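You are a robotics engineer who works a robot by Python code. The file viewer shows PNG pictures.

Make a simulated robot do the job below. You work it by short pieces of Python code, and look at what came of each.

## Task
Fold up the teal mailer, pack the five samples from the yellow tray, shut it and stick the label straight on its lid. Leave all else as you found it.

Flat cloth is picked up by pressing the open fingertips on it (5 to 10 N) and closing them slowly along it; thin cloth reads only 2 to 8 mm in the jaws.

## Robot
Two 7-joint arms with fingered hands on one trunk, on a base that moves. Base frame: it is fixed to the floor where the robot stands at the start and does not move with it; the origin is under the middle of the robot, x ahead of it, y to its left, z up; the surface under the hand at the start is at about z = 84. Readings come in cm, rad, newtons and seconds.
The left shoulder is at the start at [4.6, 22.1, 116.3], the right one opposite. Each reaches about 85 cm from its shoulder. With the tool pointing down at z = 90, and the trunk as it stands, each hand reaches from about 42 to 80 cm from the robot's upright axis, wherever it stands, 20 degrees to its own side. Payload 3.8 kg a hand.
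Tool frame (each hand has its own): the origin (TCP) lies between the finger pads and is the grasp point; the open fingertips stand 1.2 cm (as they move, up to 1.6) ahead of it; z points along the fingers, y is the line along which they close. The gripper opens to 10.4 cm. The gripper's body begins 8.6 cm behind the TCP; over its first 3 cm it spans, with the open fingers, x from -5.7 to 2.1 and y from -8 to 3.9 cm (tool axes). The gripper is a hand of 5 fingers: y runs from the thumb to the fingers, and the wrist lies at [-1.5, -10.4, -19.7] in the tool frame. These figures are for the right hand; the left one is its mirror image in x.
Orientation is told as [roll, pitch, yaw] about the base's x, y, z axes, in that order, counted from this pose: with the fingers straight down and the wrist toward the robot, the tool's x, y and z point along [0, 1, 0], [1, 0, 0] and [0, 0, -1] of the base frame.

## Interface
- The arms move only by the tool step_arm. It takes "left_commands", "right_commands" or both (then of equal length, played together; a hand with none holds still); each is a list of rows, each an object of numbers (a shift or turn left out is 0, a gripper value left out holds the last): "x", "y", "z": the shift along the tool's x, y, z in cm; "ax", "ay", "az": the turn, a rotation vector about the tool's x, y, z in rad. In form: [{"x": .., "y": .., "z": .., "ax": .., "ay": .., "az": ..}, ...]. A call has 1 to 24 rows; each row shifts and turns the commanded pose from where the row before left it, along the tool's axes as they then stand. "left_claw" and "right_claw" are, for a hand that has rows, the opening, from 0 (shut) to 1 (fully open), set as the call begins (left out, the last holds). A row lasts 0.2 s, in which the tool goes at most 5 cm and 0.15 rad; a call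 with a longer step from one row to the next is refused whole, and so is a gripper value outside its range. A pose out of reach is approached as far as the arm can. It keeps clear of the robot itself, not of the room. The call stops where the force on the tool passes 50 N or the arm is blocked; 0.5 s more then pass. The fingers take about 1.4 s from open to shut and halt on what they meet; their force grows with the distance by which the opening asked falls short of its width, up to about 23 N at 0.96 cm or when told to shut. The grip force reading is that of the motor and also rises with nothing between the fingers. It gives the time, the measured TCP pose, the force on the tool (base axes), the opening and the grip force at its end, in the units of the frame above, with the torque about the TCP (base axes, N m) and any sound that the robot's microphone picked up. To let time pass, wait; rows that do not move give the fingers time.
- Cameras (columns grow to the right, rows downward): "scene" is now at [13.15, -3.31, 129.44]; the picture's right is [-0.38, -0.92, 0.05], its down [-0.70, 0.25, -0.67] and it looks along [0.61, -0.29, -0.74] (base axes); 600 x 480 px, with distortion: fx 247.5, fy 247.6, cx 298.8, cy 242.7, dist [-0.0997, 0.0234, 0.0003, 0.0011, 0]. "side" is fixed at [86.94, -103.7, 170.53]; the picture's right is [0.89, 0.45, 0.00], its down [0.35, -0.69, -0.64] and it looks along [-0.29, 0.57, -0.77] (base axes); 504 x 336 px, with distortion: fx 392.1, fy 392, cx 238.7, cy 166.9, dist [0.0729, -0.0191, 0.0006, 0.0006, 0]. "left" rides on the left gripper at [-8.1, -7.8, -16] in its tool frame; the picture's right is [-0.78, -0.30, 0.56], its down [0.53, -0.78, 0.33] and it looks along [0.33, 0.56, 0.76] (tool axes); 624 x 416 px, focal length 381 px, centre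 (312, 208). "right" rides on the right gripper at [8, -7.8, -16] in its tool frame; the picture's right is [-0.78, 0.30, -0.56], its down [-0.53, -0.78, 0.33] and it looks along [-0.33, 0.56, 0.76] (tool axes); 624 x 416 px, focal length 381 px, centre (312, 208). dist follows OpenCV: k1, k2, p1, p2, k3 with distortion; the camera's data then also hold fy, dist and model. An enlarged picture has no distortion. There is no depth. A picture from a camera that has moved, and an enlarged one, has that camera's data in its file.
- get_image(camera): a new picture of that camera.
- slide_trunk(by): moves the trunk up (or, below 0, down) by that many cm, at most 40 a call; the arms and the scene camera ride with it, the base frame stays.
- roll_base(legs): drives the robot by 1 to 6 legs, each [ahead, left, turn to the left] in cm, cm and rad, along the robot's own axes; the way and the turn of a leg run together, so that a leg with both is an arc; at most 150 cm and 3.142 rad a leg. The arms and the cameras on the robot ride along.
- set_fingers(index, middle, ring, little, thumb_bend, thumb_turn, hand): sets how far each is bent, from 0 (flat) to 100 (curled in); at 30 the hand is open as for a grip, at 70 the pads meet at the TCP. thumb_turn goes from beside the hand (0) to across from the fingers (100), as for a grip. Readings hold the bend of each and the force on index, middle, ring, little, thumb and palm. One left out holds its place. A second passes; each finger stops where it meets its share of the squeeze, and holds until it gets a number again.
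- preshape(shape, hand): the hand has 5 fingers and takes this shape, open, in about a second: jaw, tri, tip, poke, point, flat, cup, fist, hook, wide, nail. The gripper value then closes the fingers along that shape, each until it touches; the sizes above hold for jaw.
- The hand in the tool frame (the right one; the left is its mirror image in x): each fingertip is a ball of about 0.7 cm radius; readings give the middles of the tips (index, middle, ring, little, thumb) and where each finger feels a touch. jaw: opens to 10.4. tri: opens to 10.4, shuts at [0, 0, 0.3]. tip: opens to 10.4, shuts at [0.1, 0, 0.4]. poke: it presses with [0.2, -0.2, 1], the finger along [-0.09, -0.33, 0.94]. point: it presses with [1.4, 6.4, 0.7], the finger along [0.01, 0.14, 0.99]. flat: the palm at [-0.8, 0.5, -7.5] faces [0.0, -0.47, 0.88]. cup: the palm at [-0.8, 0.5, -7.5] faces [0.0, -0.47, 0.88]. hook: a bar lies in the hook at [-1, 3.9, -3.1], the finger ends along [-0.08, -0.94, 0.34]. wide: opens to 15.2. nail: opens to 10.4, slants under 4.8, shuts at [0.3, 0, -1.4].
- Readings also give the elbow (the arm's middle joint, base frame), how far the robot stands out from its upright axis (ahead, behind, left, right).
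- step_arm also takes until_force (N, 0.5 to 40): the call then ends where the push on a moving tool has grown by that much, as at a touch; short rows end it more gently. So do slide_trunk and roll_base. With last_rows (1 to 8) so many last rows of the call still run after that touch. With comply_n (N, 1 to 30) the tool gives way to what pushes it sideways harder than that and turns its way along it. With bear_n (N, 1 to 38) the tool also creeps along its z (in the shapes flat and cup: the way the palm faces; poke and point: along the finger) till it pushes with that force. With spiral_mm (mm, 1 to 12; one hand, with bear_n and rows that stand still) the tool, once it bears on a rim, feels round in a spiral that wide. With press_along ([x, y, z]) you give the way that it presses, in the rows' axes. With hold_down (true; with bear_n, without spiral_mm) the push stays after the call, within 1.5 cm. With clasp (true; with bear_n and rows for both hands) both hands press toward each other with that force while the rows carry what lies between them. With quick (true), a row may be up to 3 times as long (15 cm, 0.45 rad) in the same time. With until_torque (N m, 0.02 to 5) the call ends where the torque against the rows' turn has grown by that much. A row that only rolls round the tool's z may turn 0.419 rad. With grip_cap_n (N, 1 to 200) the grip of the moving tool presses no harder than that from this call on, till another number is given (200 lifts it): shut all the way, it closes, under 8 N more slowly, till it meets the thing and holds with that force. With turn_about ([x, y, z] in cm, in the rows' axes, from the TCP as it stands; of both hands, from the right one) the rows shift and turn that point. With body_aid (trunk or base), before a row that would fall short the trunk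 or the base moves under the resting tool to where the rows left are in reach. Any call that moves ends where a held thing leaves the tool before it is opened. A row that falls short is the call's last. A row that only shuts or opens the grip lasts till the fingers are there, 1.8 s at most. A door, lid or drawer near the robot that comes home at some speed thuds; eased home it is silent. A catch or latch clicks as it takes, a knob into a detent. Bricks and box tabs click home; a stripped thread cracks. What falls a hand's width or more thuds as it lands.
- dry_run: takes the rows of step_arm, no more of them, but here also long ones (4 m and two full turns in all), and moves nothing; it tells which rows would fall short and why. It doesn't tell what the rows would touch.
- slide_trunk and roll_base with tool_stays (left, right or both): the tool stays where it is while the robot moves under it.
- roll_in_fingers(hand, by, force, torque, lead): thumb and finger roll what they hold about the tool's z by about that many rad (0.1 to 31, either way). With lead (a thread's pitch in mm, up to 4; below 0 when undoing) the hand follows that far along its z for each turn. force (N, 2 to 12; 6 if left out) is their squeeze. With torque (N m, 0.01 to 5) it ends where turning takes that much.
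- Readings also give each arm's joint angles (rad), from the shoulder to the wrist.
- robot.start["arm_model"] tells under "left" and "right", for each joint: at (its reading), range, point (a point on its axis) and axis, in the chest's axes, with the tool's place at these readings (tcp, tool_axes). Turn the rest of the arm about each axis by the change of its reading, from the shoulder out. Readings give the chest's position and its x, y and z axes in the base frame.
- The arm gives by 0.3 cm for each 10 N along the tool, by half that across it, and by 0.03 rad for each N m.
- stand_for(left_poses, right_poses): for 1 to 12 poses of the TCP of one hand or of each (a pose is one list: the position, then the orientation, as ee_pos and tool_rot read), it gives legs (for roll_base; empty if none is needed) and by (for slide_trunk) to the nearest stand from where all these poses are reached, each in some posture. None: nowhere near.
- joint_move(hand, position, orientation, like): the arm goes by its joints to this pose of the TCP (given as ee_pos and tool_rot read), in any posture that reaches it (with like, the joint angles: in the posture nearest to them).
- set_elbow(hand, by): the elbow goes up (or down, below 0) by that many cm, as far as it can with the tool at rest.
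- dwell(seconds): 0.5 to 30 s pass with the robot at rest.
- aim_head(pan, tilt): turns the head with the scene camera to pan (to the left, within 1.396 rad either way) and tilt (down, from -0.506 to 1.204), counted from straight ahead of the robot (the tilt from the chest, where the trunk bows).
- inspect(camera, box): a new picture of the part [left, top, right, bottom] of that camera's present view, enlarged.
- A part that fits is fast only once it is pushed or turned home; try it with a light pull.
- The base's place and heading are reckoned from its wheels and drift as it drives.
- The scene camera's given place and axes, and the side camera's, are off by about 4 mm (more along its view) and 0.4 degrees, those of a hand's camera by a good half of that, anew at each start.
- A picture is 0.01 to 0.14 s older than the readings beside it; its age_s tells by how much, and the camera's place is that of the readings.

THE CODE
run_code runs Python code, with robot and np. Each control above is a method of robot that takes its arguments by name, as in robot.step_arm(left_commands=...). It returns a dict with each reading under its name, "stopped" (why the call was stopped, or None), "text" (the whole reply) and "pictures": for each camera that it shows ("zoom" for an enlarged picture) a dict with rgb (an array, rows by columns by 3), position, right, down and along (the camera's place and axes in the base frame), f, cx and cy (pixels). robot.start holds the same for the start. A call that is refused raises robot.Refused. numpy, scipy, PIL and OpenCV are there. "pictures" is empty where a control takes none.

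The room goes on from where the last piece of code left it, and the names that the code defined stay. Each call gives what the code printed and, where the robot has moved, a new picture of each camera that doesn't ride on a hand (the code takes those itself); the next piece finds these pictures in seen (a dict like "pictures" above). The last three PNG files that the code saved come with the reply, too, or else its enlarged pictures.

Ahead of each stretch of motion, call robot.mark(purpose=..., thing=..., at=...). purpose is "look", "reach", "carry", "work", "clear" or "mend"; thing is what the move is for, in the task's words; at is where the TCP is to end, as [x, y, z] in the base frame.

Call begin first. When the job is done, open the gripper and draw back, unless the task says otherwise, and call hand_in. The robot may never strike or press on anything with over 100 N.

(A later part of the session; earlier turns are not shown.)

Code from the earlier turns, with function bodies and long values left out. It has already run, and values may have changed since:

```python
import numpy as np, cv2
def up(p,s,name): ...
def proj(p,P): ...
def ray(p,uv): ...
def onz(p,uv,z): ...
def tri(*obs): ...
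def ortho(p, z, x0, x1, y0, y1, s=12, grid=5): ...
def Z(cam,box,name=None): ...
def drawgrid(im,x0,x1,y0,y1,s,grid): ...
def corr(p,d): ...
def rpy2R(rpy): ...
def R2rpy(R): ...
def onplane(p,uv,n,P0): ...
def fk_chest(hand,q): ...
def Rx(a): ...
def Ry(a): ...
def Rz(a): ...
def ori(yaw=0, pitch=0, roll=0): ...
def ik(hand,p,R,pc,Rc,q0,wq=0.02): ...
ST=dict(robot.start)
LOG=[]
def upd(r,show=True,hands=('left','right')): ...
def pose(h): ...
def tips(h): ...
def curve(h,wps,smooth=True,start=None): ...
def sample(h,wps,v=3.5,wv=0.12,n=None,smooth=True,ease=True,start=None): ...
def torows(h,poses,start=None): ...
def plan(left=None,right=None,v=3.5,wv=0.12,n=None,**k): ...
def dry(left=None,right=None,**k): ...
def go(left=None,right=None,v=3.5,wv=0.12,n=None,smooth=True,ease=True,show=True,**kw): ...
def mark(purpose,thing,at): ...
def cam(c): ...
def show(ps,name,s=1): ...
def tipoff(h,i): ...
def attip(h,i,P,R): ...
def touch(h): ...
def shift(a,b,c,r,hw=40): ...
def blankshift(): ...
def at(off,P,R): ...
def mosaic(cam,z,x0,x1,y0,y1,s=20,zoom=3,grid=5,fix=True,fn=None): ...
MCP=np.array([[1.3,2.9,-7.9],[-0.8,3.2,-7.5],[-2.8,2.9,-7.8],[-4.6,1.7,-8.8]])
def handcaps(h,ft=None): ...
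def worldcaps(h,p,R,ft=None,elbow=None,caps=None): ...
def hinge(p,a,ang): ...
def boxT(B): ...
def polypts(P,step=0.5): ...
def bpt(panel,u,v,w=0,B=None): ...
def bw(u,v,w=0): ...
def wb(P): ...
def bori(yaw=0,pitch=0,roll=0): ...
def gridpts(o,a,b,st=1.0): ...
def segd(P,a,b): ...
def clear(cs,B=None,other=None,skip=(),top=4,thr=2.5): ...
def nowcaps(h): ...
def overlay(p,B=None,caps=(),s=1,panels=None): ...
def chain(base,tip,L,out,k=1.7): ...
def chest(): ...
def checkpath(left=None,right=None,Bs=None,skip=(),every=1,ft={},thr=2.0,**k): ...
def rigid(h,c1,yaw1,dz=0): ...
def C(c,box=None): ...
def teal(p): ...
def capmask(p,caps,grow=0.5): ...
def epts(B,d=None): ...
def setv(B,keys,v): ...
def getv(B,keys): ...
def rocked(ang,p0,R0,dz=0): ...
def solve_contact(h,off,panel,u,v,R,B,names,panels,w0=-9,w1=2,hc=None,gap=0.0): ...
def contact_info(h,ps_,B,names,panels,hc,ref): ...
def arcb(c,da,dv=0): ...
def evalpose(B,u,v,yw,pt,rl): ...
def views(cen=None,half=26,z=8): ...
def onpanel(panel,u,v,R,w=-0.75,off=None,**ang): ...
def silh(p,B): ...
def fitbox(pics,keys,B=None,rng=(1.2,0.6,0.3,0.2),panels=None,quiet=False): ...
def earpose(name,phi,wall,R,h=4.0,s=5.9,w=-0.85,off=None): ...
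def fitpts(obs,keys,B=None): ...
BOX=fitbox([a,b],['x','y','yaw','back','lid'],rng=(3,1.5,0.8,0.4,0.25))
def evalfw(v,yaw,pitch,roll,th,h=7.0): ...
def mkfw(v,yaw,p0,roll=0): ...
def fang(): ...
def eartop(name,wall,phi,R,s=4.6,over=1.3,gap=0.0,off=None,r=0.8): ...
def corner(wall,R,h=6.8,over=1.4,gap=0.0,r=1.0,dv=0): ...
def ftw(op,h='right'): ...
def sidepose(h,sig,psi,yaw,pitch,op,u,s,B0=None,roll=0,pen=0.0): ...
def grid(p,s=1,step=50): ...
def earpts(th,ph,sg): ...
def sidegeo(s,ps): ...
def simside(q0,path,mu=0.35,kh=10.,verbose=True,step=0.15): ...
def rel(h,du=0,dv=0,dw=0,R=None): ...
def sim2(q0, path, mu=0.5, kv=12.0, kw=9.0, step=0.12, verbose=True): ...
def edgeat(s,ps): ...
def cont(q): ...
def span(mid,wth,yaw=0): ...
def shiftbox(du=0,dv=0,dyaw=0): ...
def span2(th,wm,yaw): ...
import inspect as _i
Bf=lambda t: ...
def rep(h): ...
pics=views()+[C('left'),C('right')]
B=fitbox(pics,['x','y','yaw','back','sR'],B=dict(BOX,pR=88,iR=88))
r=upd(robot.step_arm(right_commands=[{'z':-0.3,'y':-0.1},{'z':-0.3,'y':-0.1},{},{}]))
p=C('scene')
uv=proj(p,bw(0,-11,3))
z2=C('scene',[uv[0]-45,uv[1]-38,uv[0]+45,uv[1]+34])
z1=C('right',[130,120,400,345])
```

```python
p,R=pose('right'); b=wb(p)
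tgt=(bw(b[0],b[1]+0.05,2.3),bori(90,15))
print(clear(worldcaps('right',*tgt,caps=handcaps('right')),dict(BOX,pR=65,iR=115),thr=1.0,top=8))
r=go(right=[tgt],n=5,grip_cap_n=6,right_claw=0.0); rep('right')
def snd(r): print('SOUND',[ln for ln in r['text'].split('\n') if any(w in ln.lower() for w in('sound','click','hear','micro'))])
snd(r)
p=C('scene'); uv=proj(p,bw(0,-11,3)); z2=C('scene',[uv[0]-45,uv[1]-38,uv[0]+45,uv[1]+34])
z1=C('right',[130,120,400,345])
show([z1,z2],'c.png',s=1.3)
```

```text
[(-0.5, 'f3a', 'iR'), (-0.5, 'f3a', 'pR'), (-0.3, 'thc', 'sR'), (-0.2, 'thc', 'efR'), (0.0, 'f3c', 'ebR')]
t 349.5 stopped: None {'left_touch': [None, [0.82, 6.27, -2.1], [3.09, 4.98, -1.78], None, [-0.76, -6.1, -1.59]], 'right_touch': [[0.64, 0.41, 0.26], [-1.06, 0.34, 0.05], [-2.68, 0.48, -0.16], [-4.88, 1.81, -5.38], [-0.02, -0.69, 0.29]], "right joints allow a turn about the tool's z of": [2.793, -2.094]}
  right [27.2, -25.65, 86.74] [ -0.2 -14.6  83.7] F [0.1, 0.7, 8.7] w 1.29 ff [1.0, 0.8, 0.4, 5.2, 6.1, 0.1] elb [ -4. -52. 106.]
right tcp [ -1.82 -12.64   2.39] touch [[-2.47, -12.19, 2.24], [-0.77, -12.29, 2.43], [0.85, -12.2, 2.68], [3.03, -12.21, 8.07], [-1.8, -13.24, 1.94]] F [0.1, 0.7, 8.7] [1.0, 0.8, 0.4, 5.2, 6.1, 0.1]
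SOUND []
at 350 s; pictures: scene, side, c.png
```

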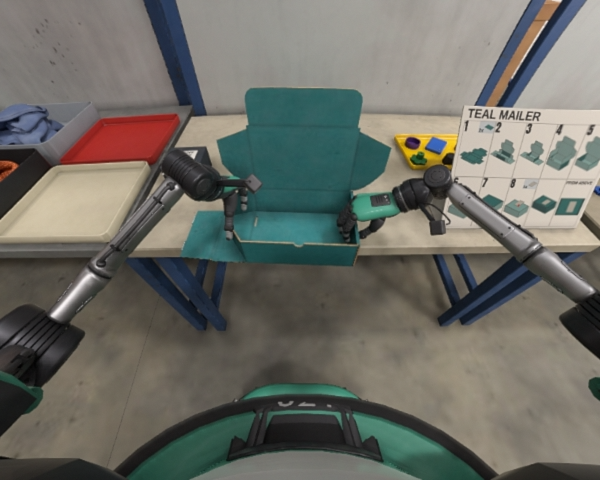

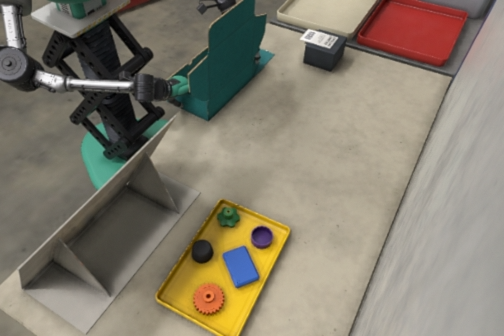

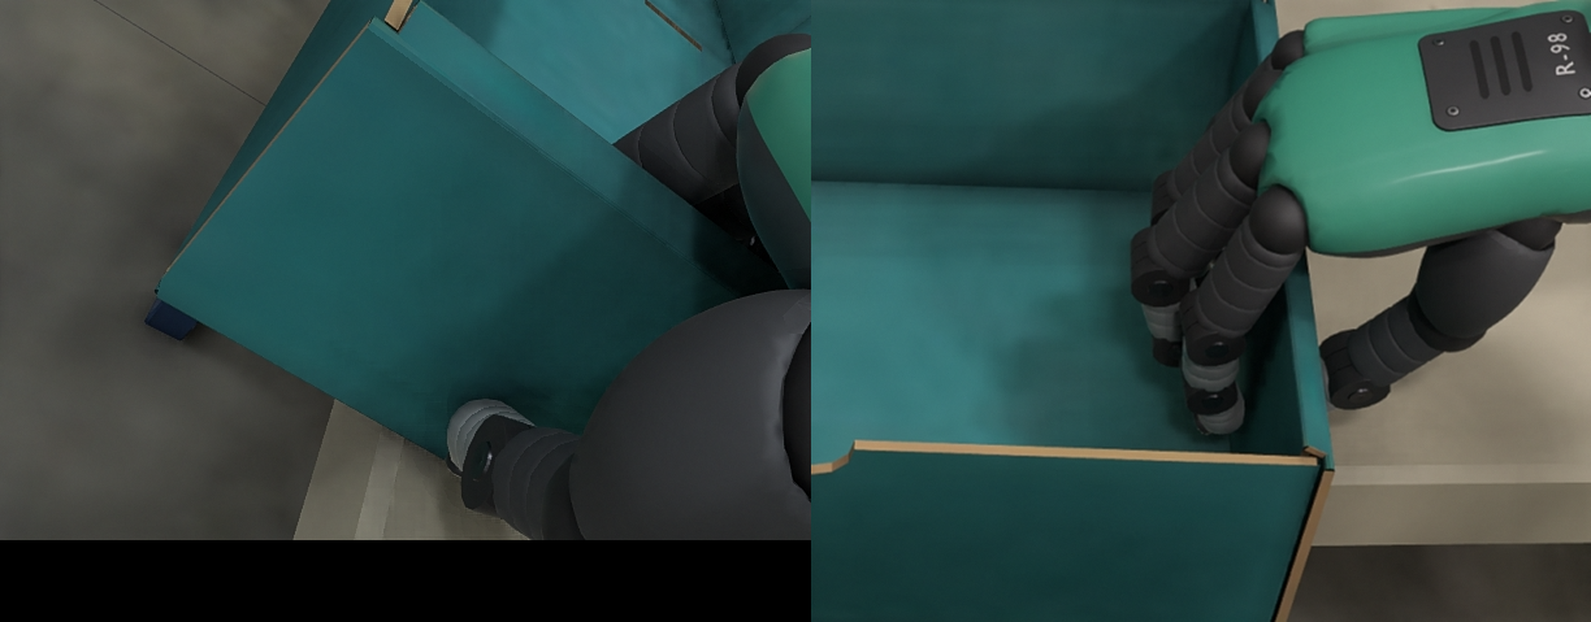

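```python
p,R=pose('right'); dn=(R.T@np.array([0,0,-1.])).round(3).tolist()
r=upd(robot.step_arm(right_commands=[{}]*7,right_claw=0.0,grip_cap_n=13,bear_n=25,press_along=dn),hands=('right',)); rep('right'); snd(r)
p=C('scene'); uv=proj(p,bw(0,-11,3)); z2=C('scene',[uv[0]-45,uv[1]-38,uv[0]+45,uv[1]+34])
z1=C('right',[130,80,400,305])
show([z1,z2],'c.png',s=1.3)
```

```text
t 351.1 stopped: None {'left_mean force': [1.49, 2.0, 1.53], 'left_touch': [None, [0.76, 6.39, -2.16], [3.06, 5.0, -1.8], None, [-0.72, -6.09, -1.56]], 'right_mean force': [-0.83, -1.5, 19.99], 'right_touch': [[0.59, 0.54, 0.24], [-1.11, 0.46, 0.09], [-2.72, 0.44, -0.21], [-4.94, 2.0, -5.72], [0.05, -0.53, 0.27]], "right joints allow a turn about the tool's z of": [3.665, -2.094]}
  right [27.21, -25.72, 86.34] [ -1.2 -14.4  83.9] F [-1.0, -2.5, 24.2] w 1.12 ff [5.2, 1.6, 0.9, 10.1, 17.7, 0.1] elb [ -4. -52. 105.]
right tcp [ -1.81 -12.71   1.99] touch [[-2.4, -12.13, 1.88], [-0.7, -12.24, 2.04], [0.9, -12.32, 2.36], [3.01, -12.16, 8.13], [-1.84, -13.16, 1.6]] F [-1.0, -2.5, 24.2] [5.2, 1.6, 0.9, 10.1, 17.7, 0.1]
SOUND []
at 351 s; pictures: scene, side, c.png
```

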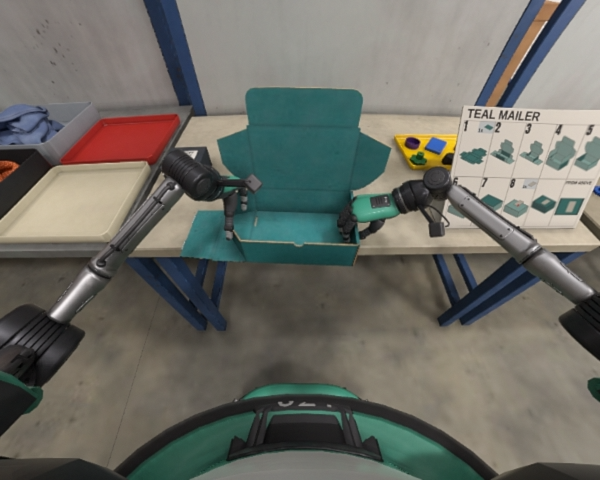

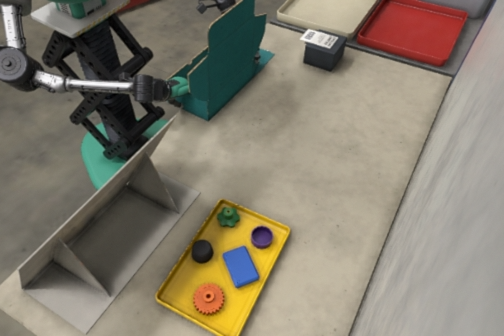

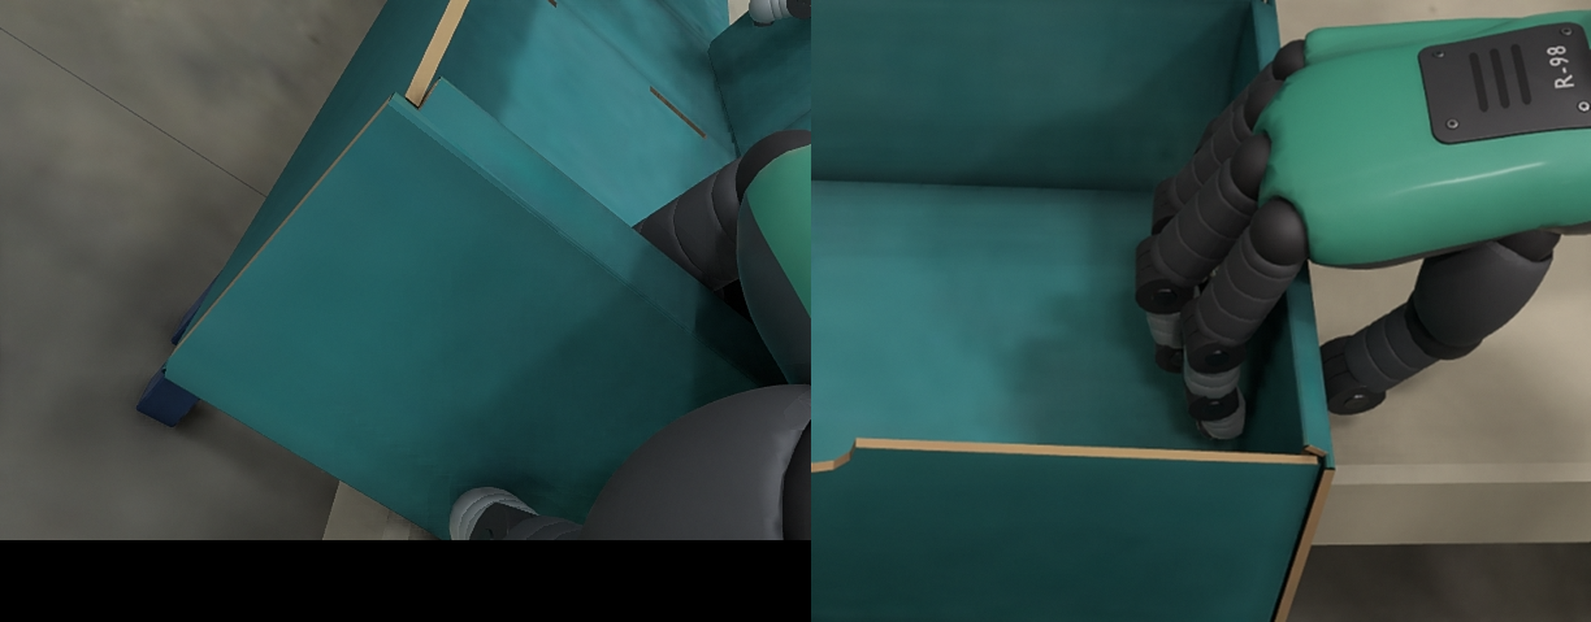

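```python
p,R=pose('right')
tgt=(p+np.array([0,0,1.4]),bori(90,6))
r=go(right=[tgt],n=4,grip_cap_n=200,right_claw=0.0,show=False); upd(r,hands=('right',)); rep('right'); snd(r)
p=C('scene'); uv=proj(p,bw(0,-11,3)); z2=C('scene',[uv[0]-45,uv[1]-38,uv[0]+45,uv[1]+34])
z1=C('right',[130,80,400,305])
show([z1,z2],'c.png',s=1.3)
```

```text
t 352.2 stopped: None {'left_touch': [None, [0.79, 6.32, -2.17], None, None, [-0.76, -6.1, -1.62]], 'right_touch': [[0.68, 0.54, 0.34], [-1.15, 0.48, 0.21], [-2.76, 0.49, -0.14], [-4.19, 0.6, -1.25], [-0.02, -0.39, 0.22]], "right joints allow a turn about the tool's z of": [2.618, -2.094]}
  right [27.09, -25.68, 86.49] [ 1.2 -6.6 82.7] F [0.7, -0.9, 2.3] w 0.8 ff [10.1, 4.9, 2.1, 0.3, 18.7, 0.0] elb [ -3. -52. 106.]
right tcp [ -1.93 -12.69   2.14] touch [[-2.61, -12.11, 1.88], [-0.78, -12.19, 1.96], [0.84, -12.24, 2.28], [2.29, -12.26, 3.36], [-1.92, -13.05, 1.88]] F [0.7, -0.9, 2.3] [10.1, 4.9, 2.1, 0.3, 18.7, 0.0]
SOUND []
at 352 s; pictures: scene, side, c.png
```

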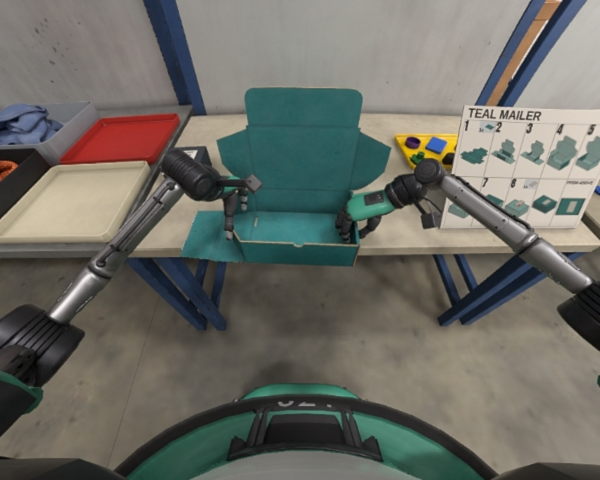

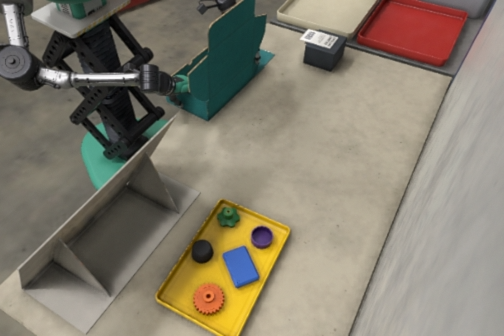

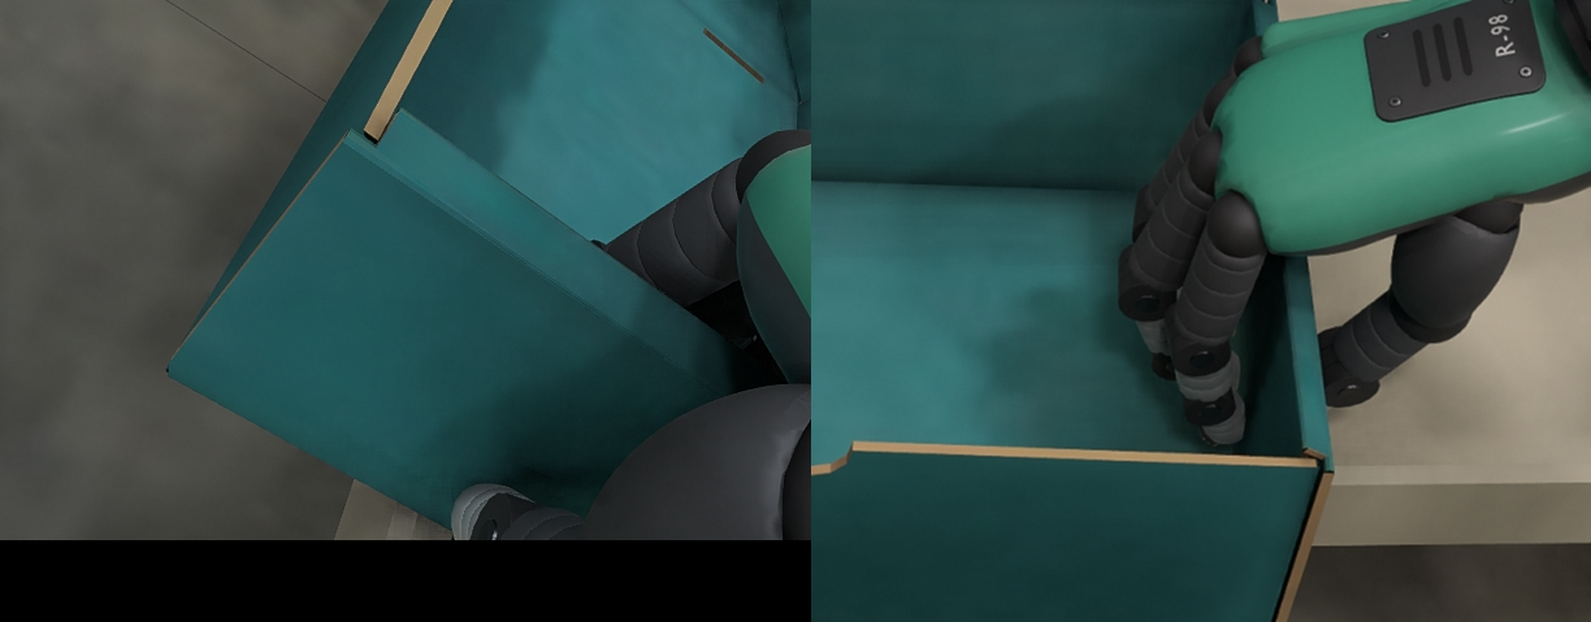

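```python
for l in LOG:
    s=[ln for ln in l['text'].split('\n') if any(w in ln.lower() for w in('sound','click','hear','micro','thud'))]
    if s: print(l['clock'],s)
print(set(k for l in LOG for k in l)-set(ST), list(robot.start))
z1=C('right',[180,100,280,167]); p=C('scene'); uv=proj(p,bw(-8,-12.5,8)); z2=C('scene',[uv[0]-12,uv[1]-10,uv[0]+12,uv[1]+9.2])
p=C('side'); uv=proj(p,bw(6,-12.5,5)); z3=C('side',[uv[0]-36,uv[1]-24,uv[0]+36,uv[1]+24])
show([z1,z2],'c.png',s=1.3); show([z3],'b.png',s=1.6)
```

```text
set() ['stopped', 'text', 'clock', 'left_ee_pos', 'left_tool_rot', 'left_force', 'left_moment', 'left_gripper_width', 'left_grasp_force', 'left_shape', 'left_bend', 'left_finger forces', 'left_fingertips', 'left_joint angles', 'left_elbow', 'right_ee_pos', 'right_tool_rot', 'right_force', 'right_moment', 'right_gripper_width', 'right_grasp_force', 'right_shape', 'right_bend', 'right_finger forces', 'right_fingertips', 'right_joint angles', 'right_elbow', 'trunk travel left (down, up)', 'robot x, y, heading', 'stands out', 'chest position', 'chest axes', 'head pan, tilt', 'pictures', 'arm_model']
at 352 s; pictures: c.png, b.png
```

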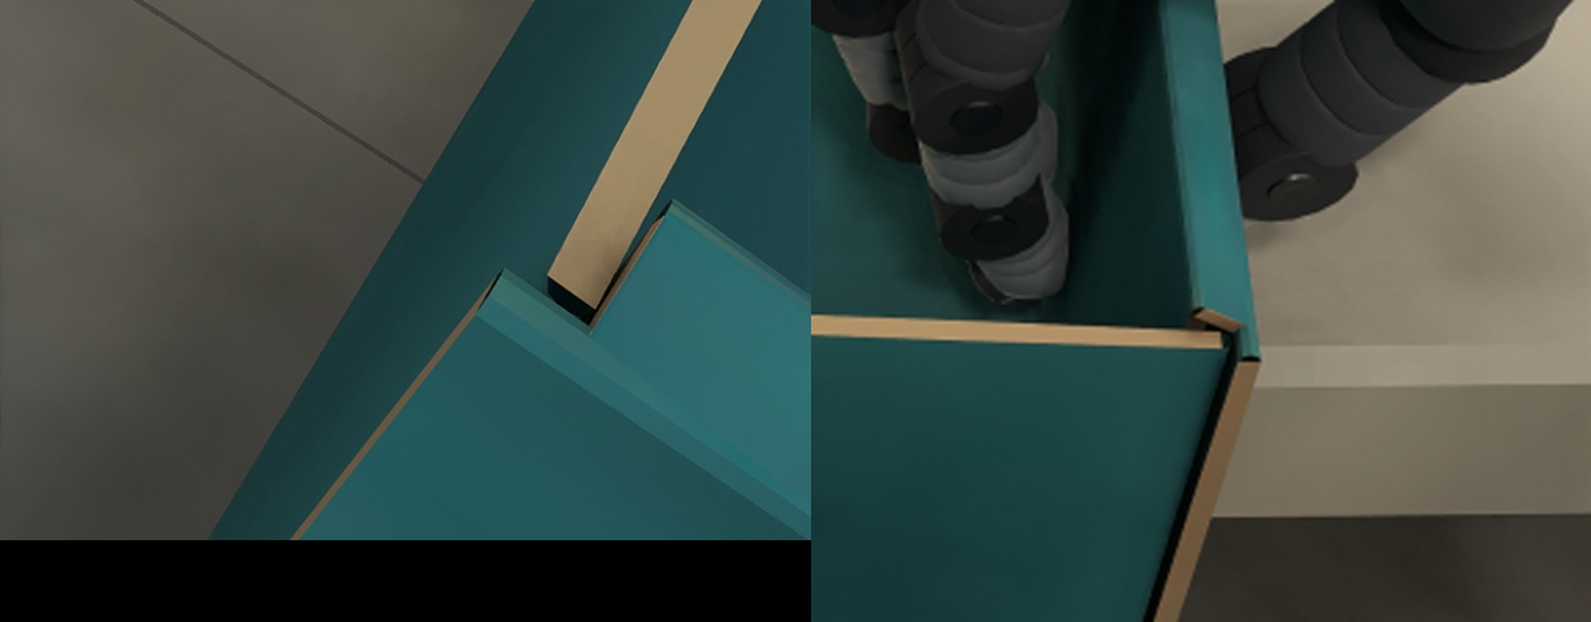

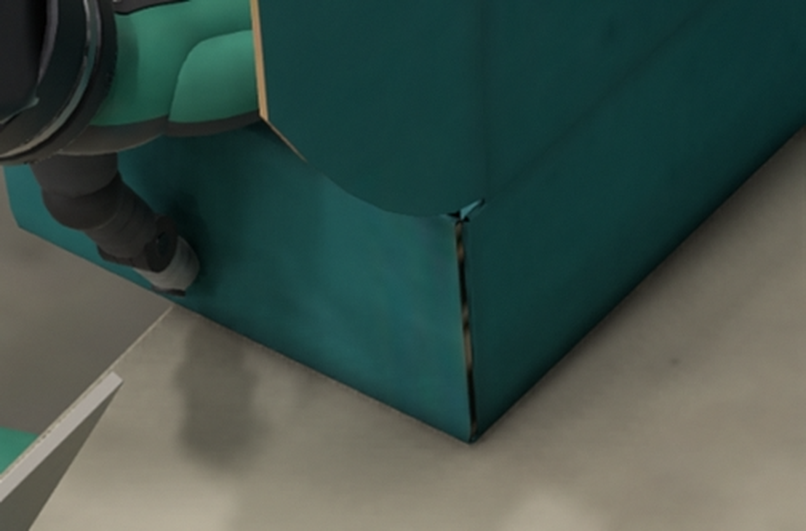

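```python
print(MCP)
r=upd(robot.set_fingers(hand='right',little=0,ring=5),hands=('right',)); rep('right'); snd(r)
print(ST['right_bend'],ST['right_fingertips'],[wb(t).round(1) for t in tips('right')])
p=C('scene'); uv=proj(p,bw(0,-9,4)); z2=C('scene',[uv[0]-55,uv[1]-48,uv[0]+55,uv[1]+40])
show([z2,overlay(z2,BOX,caps=nowcaps('right'))],'c.png',s=1.2)
```

```text
[[ 1.3  2.9 -7.9]
 [-0.8  3.2 -7.5]
 [-2.8  2.9 -7.8]
 [-4.6  1.7 -8.8]]
t 353.5 stopped: None {'left_mean force': [0.3, 1.8, 0.38], 'left_touch': [None, [0.79, 6.28, -2.04], [3.15, 5.02, -1.79], None, [-0.81, -6.21, -1.64]], 'right_mean force': [0.72, -1.76, 1.64], 'right_touch': [[0.72, 0.48, 0.32], [-1.09, 0.51, 0.14], None, None, [-0.05, -0.37, 0.25]]}
  right [27.07, -25.71, 86.47] [ 1.4 -6.6 82.5] F [1.7, -1.9, 1.3] w 0.46 ff [10.7, 5.6, 0.0, 0.0, 18.2, 0.0] elb [ -3. -52. 106.]
right tcp [ -1.95 -12.72   2.12] touch [[-2.67, -12.2, 1.87], [-0.85, -12.21, 2.01], None, None, [-1.91, -13.06, 1.83]] F [1.7, -1.9, 1.3] [10.7, 5.6, 0.0, 0.0, 18.2, 0.0]
SOUND []
[69.0, 69.0, 33.0, 35.0, 65.0, 100.0] [[0.68, 0.94, 0.32], [-1.1, 0.97, 0.3], [-2.9, 5.62, 0.1], [-4.72, 5.38, -1.73], [-0.03, -0.87, 0.23]] [array([ -2.6, -11.7,   1.9]), array([ -0.8, -11.7,   1.9]), array([ 1. , -7.2,  2.6]), array([ 2.9, -7.6,  4.3]), array([ -1.9, -13.6,   1.8])]
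at 354 s; pictures: scene, side, c.png
```

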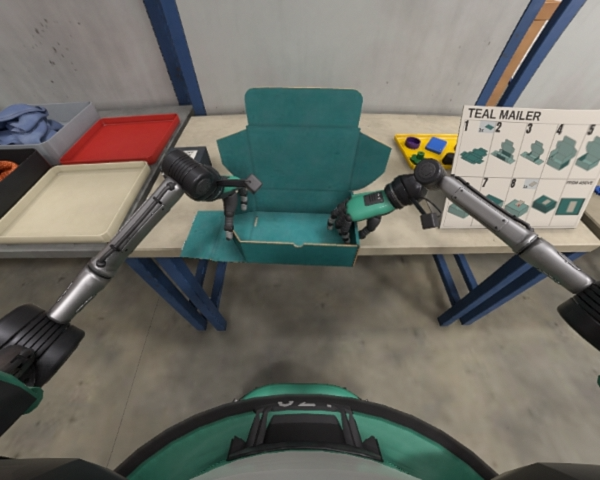

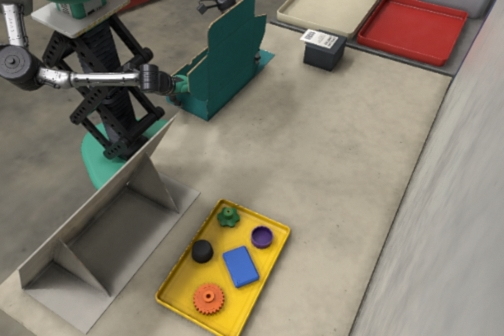

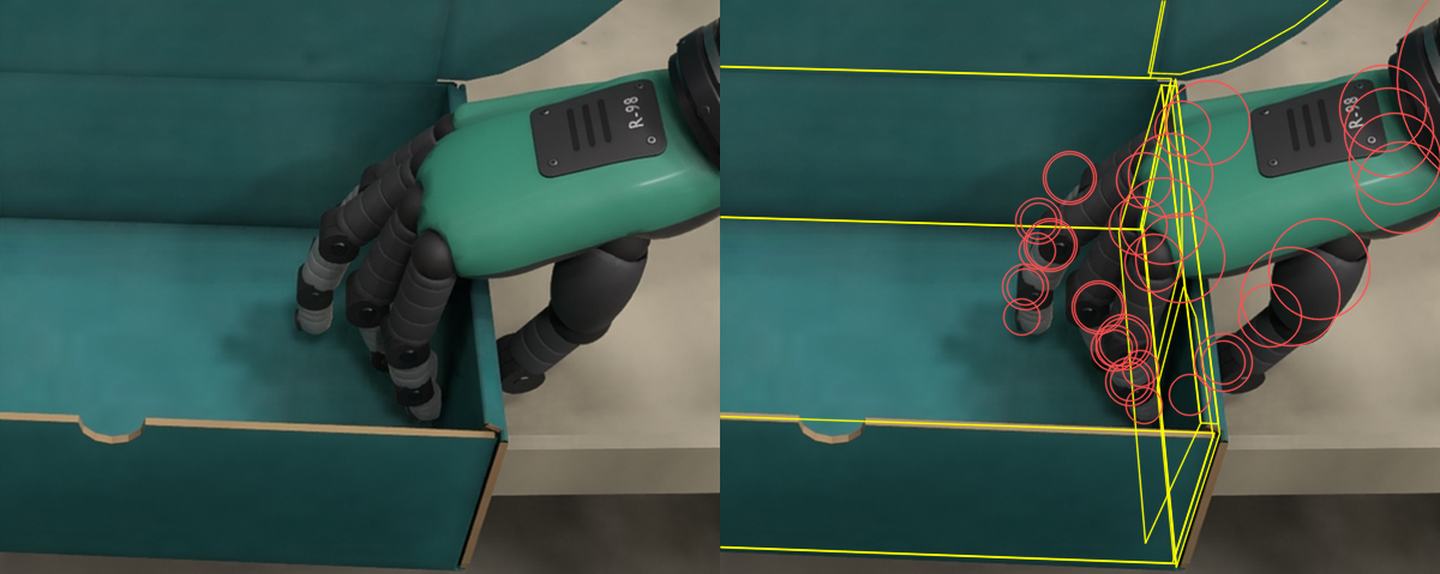

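```python
p,R=pose('right')
tgt=(p+np.array([0,0,-0.2]),bori(90,13))
r=go(right=[tgt],n=4,grip_cap_n=8); rep('right'); snd(r); print(ST['right_bend'])
p,R=pose('right'); dn=(R.T@np.array([0,0,-1.])).round(3).tolist()
r=upd(robot.step_arm(right_commands=[{}]*8,bear_n=32,press_along=dn),hands=('right',)); rep('right'); snd(r)
p=C('scene'); uv=proj(p,bw(0,-11,3)); z2=C('scene',[uv[0]-45,uv[1]-38,uv[0]+45,uv[1]+34])
z1=C('right',[130,60,400,285])
show([z1,z2],'c.png',s=1.3)
```

```text
t 354.6 stopped: None {'left_touch': [None, [0.84, 6.23, -2.1], None, None, [-0.82, -6.14, -1.6]], 'right_touch': [[0.74, 0.53, 0.35], [-1.05, 0.51, 0.15], None, None, [-0.03, -0.48, 0.33]], "right joints allow a turn about the tool's z of": [3.665, -2.094]}
  right [27.08, -25.68, 86.45] [ -0.1 -12.5  83.3] F [-1.1, -2.8, 3.7] w 0.58 ff [4.5, 3.2, 0.0, 0.1, 10.5, 0.0] elb [ -4. -52. 106.]
right tcp [ -1.94 -12.69   2.1 ] touch [[-2.68, -12.09, 1.87], [-0.89, -12.16, 2.07], None, None, [-1.91, -13.08, 1.67]] F [-1.1, -2.8, 3.7] [4.5, 3.2, 0.0, 0.1, 10.5, 0.0]
SOUND []
[68.0, 69.0, 22.0, 24.0, 67.0, 100.0]
t 356.6 stopped: None {'left_mean force': [1.27, 1.9, 0.25], 'left_touch': [None, [0.75, 6.32, -2.1], [3.04, 4.96, -1.83], None, [-0.78, -6.07, -1.59]], 'right_mean force': [-2.41, -4.26, 20.67], 'right_touch': [[0.9, 0.77, 0.69], [-1.04, 0.47, 0.27], None, [-4.78, 2.0, -7.04], [0.21, -0.69, 0.6]], "right joints allow a turn about the tool's z of": [3.665, -2.094]}
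  right [27.18, -25.78, 85.4] [ -0.7 -13.1  83.5] F [-3.5, -6.8, 32.6] w 0.55 ff [9.2, 3.6, 0.1, 4.9, 24.6, 0.2] elb [ -4. -52. 105.]
right tcp [ -1.83 -12.78   1.05] touch [[-2.72, -11.87, 0.54], [-0.79, -12.25, 0.91], None, [2.86, -12.41, 8.42], [-2.03, -13.31, 0.31]] F [-3.5, -6.8, 32.6] [9.2, 3.6, 0.1, 4.9, 24.6, 0.2]
SOUND []
at 357 s; pictures: scene, side, c.png
```

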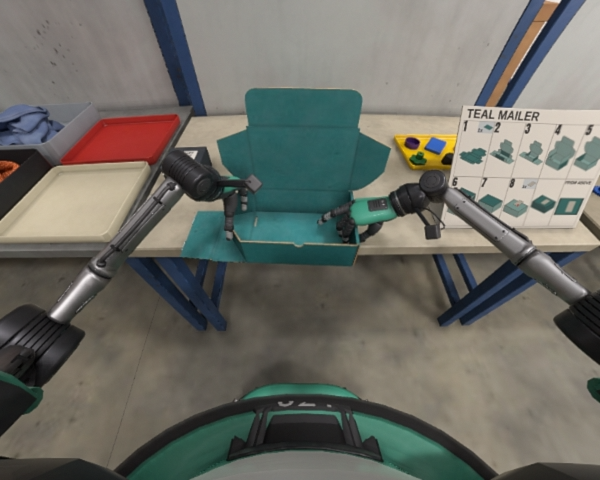

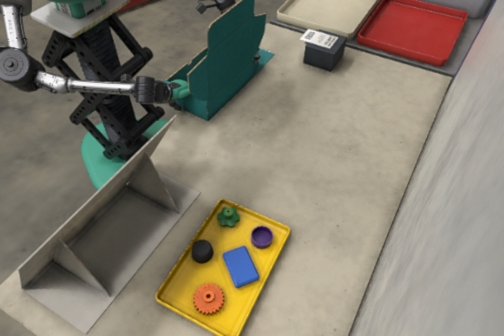

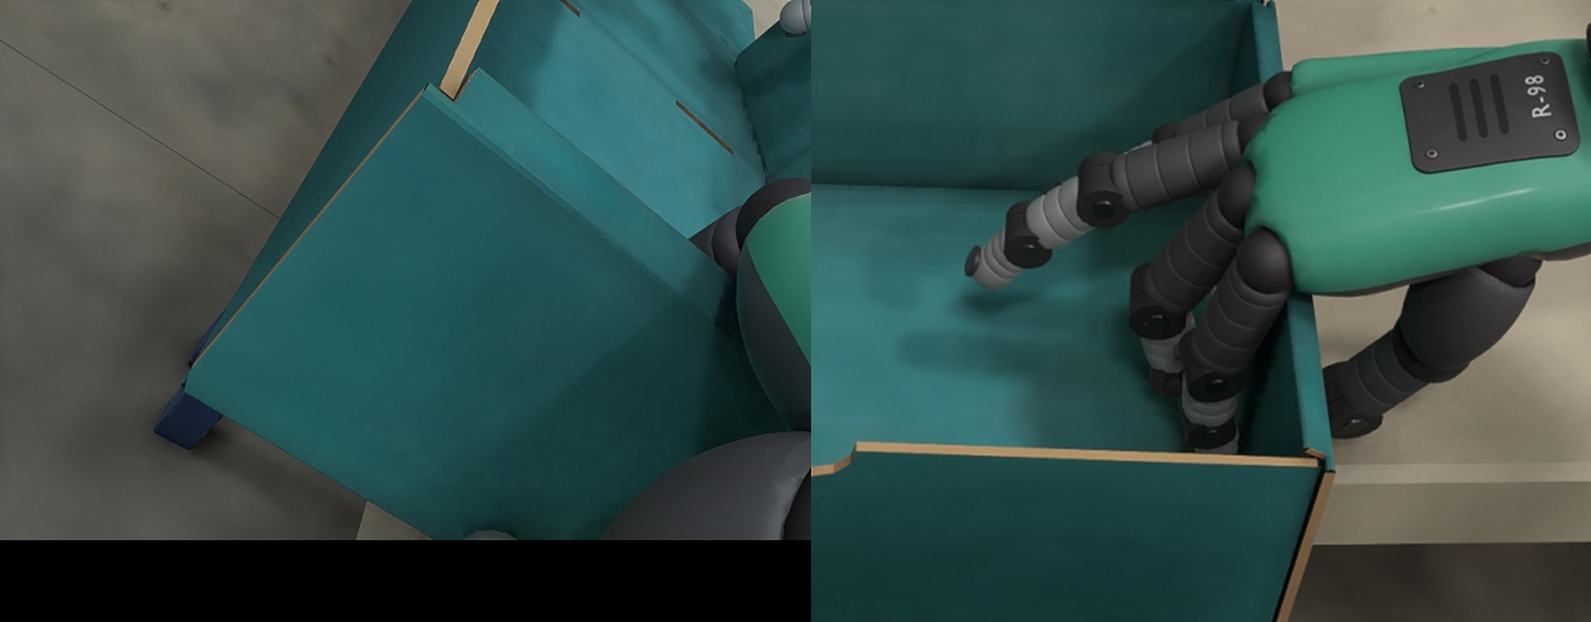

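```python
p,R=pose('right'); cpt=np.array([-4.78,2.0,-7.04]); Pc=p+R@cpt
Bk=dict(BOX,pR=60,iR=120)
for ro in(0,8,14,18):
    R2=bori(90,14,ro); t=at(cpt,Pc,R2)
    cs=worldcaps('right',*t,caps=handcaps('right'))
    pc,Rc=chest(); q,e,el,wr=ik('right',*t,pc,Rc,np.array(ST['right_joint angles']))
    print(ro,wb(t[0]).round(2),[wb(t[0]+R2@np.array(f)).round(1).tolist() for f in ST['right_fingertips']],clear(cs,Bk,skip=('iR','pR','sR','efR','ebR','base','table'),thr=2.0),round(e,2),q.round(2))
```

```text
0 [ -1.92 -12.65   1.11] [[-2.6, -11.6, 1.0], [-0.8, -11.6, 1.0], [1.2, -5.0, 4.1], [3.0, -7.0, 5.0], [-1.9, -13.5, 0.8]] [] 0.0 [ 0.75  0.75 -0.84  1.46  1.79 -1.14 -1.25]
8 [ -2.89 -12.65   1.84] [[-3.6, -11.6, 1.9], [-1.8, -11.6, 1.6], [0.6, -5.0, 4.4], [2.5, -7.0, 5.0], [-2.9, -13.5, 1.5]] [] 0.0 [ 0.8   0.72 -0.86  1.4   1.84 -1.24 -1.17]
14 [ -3.55 -12.65   2.48] [[-4.2, -11.6, 2.6], [-2.5, -11.6, 2.2], [0.2, -5.0, 4.7], [2.2, -7.0, 5.1], [-3.6, -13.5, 2.2]] [] 0.0 [ 0.83  0.7  -0.87  1.35  1.87 -1.32 -1.11]
18 [ -3.95 -12.65   2.94] [[-4.6, -11.6, 3.1], [-2.9, -11.6, 2.5], [-0.1, -5.0, 4.9], [1.9, -7.0, 5.1], [-4.0, -13.5, 2.6]] [] 0.0 [ 0.85  0.68 -0.87  1.31  1.89 -1.37 -1.07]
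at 357 s; pictures: none, as the robot has not moved
```

```python
R2=bori(90,14,12); t=at(cpt,Pc,R2)
PS,RW=plan(None,[t],3,0.12,6); dn=(bori(90,14,9).T@np.array([0,0,-1.])).round(3).tolist()
r=upd(robot.step_arm(right_commands=RW['right']+[{}]*5,bear_n=32,press_along=dn),hands=('right',)); rep('right'); snd(r)
p=C('scene'); uv=proj(p,bw(0,-11,3)); z2=C('scene',[uv[0]-45,uv[1]-38,uv[0]+45,uv[1]+34])
z1=C('right',[130,60,400,285])
show([z1,z2],'c.png',s=1.3)
```

```text
t 358.9 stopped: None {'left_mean force': [1.31, 1.34, 0.85], 'left_touch': [None, [0.77, 6.34, -2.04], None, None, [-0.8, -6.05, -1.59]], 'right_mean force': [4.54, -1.9, 31.68], 'right_touch': [[0.71, 0.28, 0.19], [-1.09, 0.24, 0.15], None, [-4.91, 1.79, -7.72], [-0.46, -1.18, 0.64]], "right joints allow a turn about the tool's z of": [3.84, -1.745]}
  right [26.46, -25.43, 85.5] [  8.8 -13.6  81.5] F [4.7, -2.6, 32.7] w 0.99 ff [0.7, 1.3, 0.1, 22.3, 13.9, 3.3] elb [ -2. -51. 105.]
right tcp [ -2.58 -12.51   1.15] touch [[-3.31, -12.2, 1.14], [-1.52, -12.24, 0.9], None, [3.45, -12.57, 8.26], [-2.26, -13.5, 0.19]] F [4.7, -2.6, 32.7] [0.7, 1.3, 0.1, 22.3, 13.9, 3.3]
SOUND []
at 359 s; pictures: scene, side, c.png
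```

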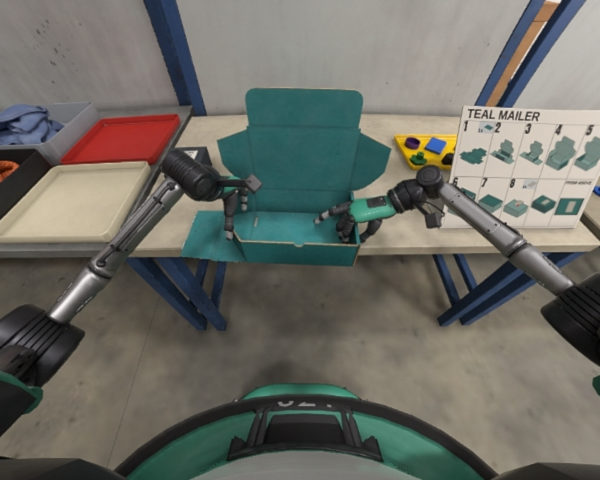

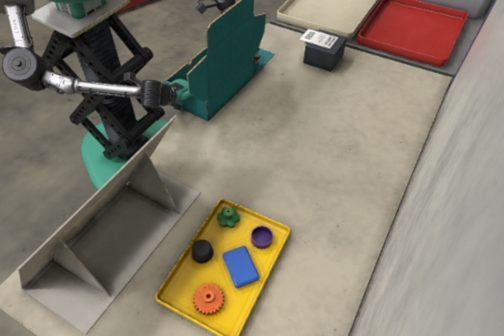

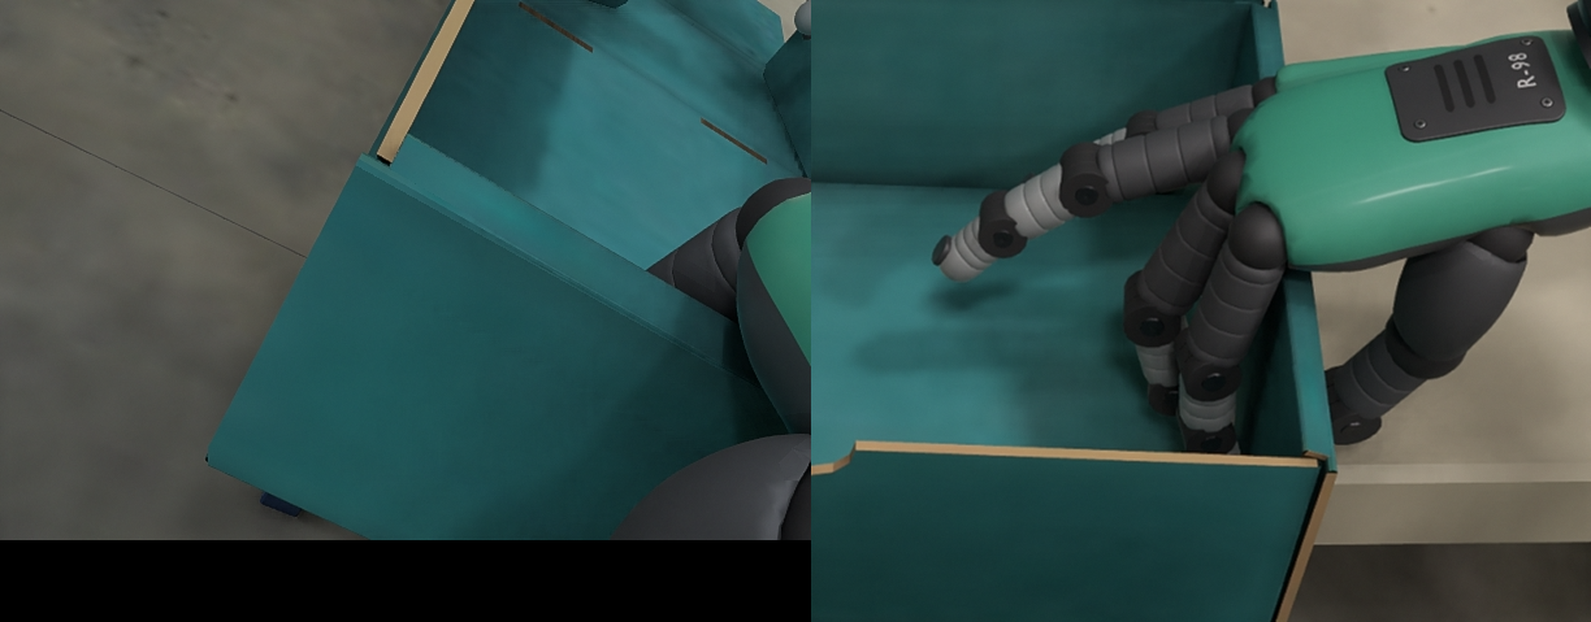

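```python
p=C('scene'); uv=proj(p,bw(-8,-12.5,8)); z2=C('scene',[uv[0]-12,uv[1]-10,uv[0]+12,uv[1]+9.2])
uv=proj(p,bw(6,-12,4)); z3=C('scene',[uv[0]-20,uv[1]-16,uv[0]+20,uv[1]+16])
show([z2,z3],'c.png',s=1.2)
l=C('left'); 
uv=proj(l,bw(4.6,12.1,0)); z4=C('left',[uv[0]-45,uv[1]-30,uv[0]+45,uv[1]+30])
uv=proj(l,bw(-4.6,12.1,0)); z5=C('left',[uv[0]-60,uv[1]-40,uv[0]+60,uv[1]+40])
show([z4,z5],'b.png',s=1.2)
print(ST['right_fingertips'],ST['right_bend'])
```

```text
[[0.76, 0.79, 0.47], [-1.09, 0.82, 0.22], [-3.16, 8.96, -1.87], [-5.19, 7.02, -3.02], [-0.63, -1.29, 0.21]] [70.0, 70.0, 7.0, 11.0, 65.0, 100.0]
at 359 s; pictures: c.png, b.png
```

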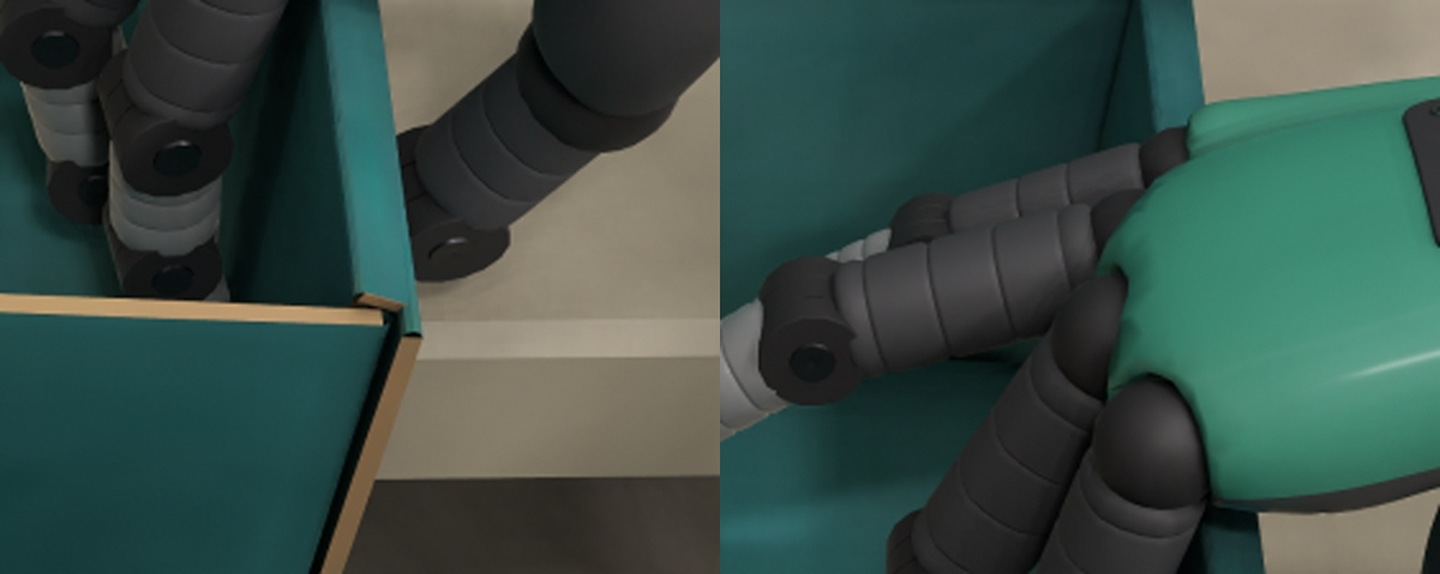

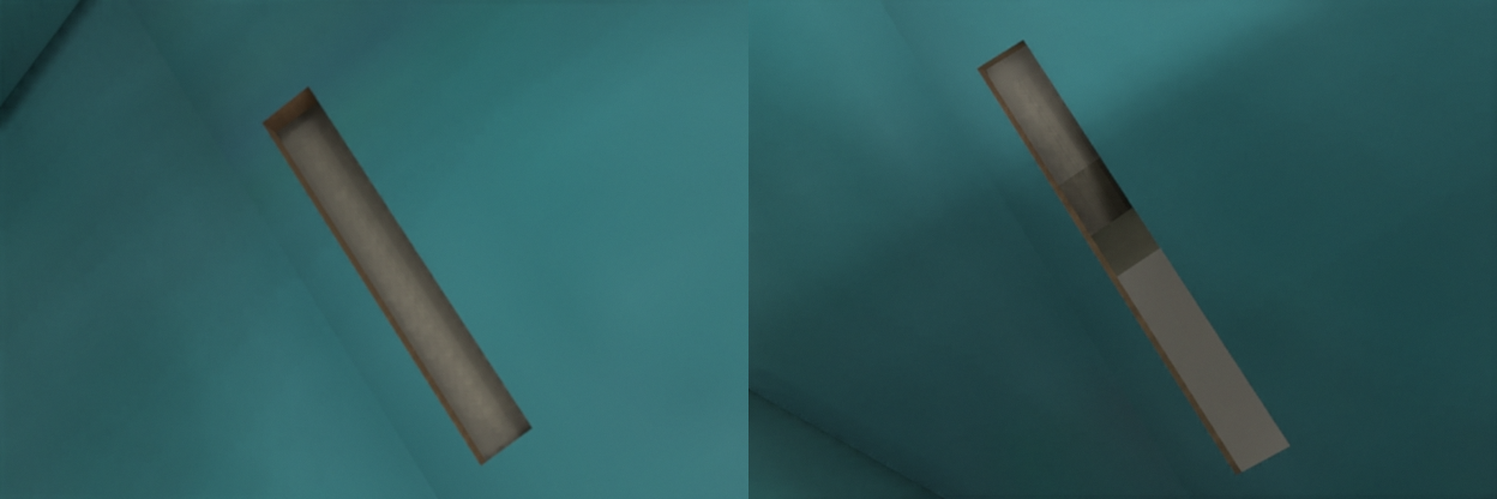

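```python
pics=views()+[C('left'),C('right')]
B=fitbox(pics,['x','y','yaw','back'])
p=C('scene'); uv=proj(p,bw(0,25,0)); z1=C('scene',[uv[0]-35,uv[1]-28,uv[0]+35,uv[1]+28])
uv=proj(p,bw(4.6,29.6,0)); z2=C('scene',[uv[0]-10,uv[1]-8,uv[0]+10,uv[1]+8])
show([z1,z2],'c.png',s=1.2)
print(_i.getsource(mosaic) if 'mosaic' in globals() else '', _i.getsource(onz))
l=C('left'); rr=C('right'); show([overlay(l,B),overlay(rr,B)],'b.png',s=1.3)
```

```text
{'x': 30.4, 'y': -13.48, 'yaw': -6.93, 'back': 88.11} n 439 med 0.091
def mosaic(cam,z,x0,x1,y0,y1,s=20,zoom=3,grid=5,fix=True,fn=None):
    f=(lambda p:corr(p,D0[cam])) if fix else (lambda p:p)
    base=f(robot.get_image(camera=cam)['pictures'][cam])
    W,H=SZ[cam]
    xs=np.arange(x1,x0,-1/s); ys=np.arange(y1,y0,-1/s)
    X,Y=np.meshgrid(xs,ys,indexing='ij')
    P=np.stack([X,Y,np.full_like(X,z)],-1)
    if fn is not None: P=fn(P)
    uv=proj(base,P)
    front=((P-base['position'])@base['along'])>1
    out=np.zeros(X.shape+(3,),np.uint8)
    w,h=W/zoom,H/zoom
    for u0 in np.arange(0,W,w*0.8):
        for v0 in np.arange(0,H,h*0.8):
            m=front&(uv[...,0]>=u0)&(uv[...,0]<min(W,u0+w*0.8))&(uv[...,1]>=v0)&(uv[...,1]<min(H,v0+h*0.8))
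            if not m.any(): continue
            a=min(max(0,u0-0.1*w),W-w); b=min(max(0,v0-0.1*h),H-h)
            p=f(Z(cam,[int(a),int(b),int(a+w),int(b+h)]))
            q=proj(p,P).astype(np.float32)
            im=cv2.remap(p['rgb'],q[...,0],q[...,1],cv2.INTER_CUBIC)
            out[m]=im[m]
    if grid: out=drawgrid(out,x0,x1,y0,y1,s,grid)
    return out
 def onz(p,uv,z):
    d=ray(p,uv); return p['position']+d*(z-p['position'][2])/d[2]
at 359 s; pictures: c.png, b.png
```

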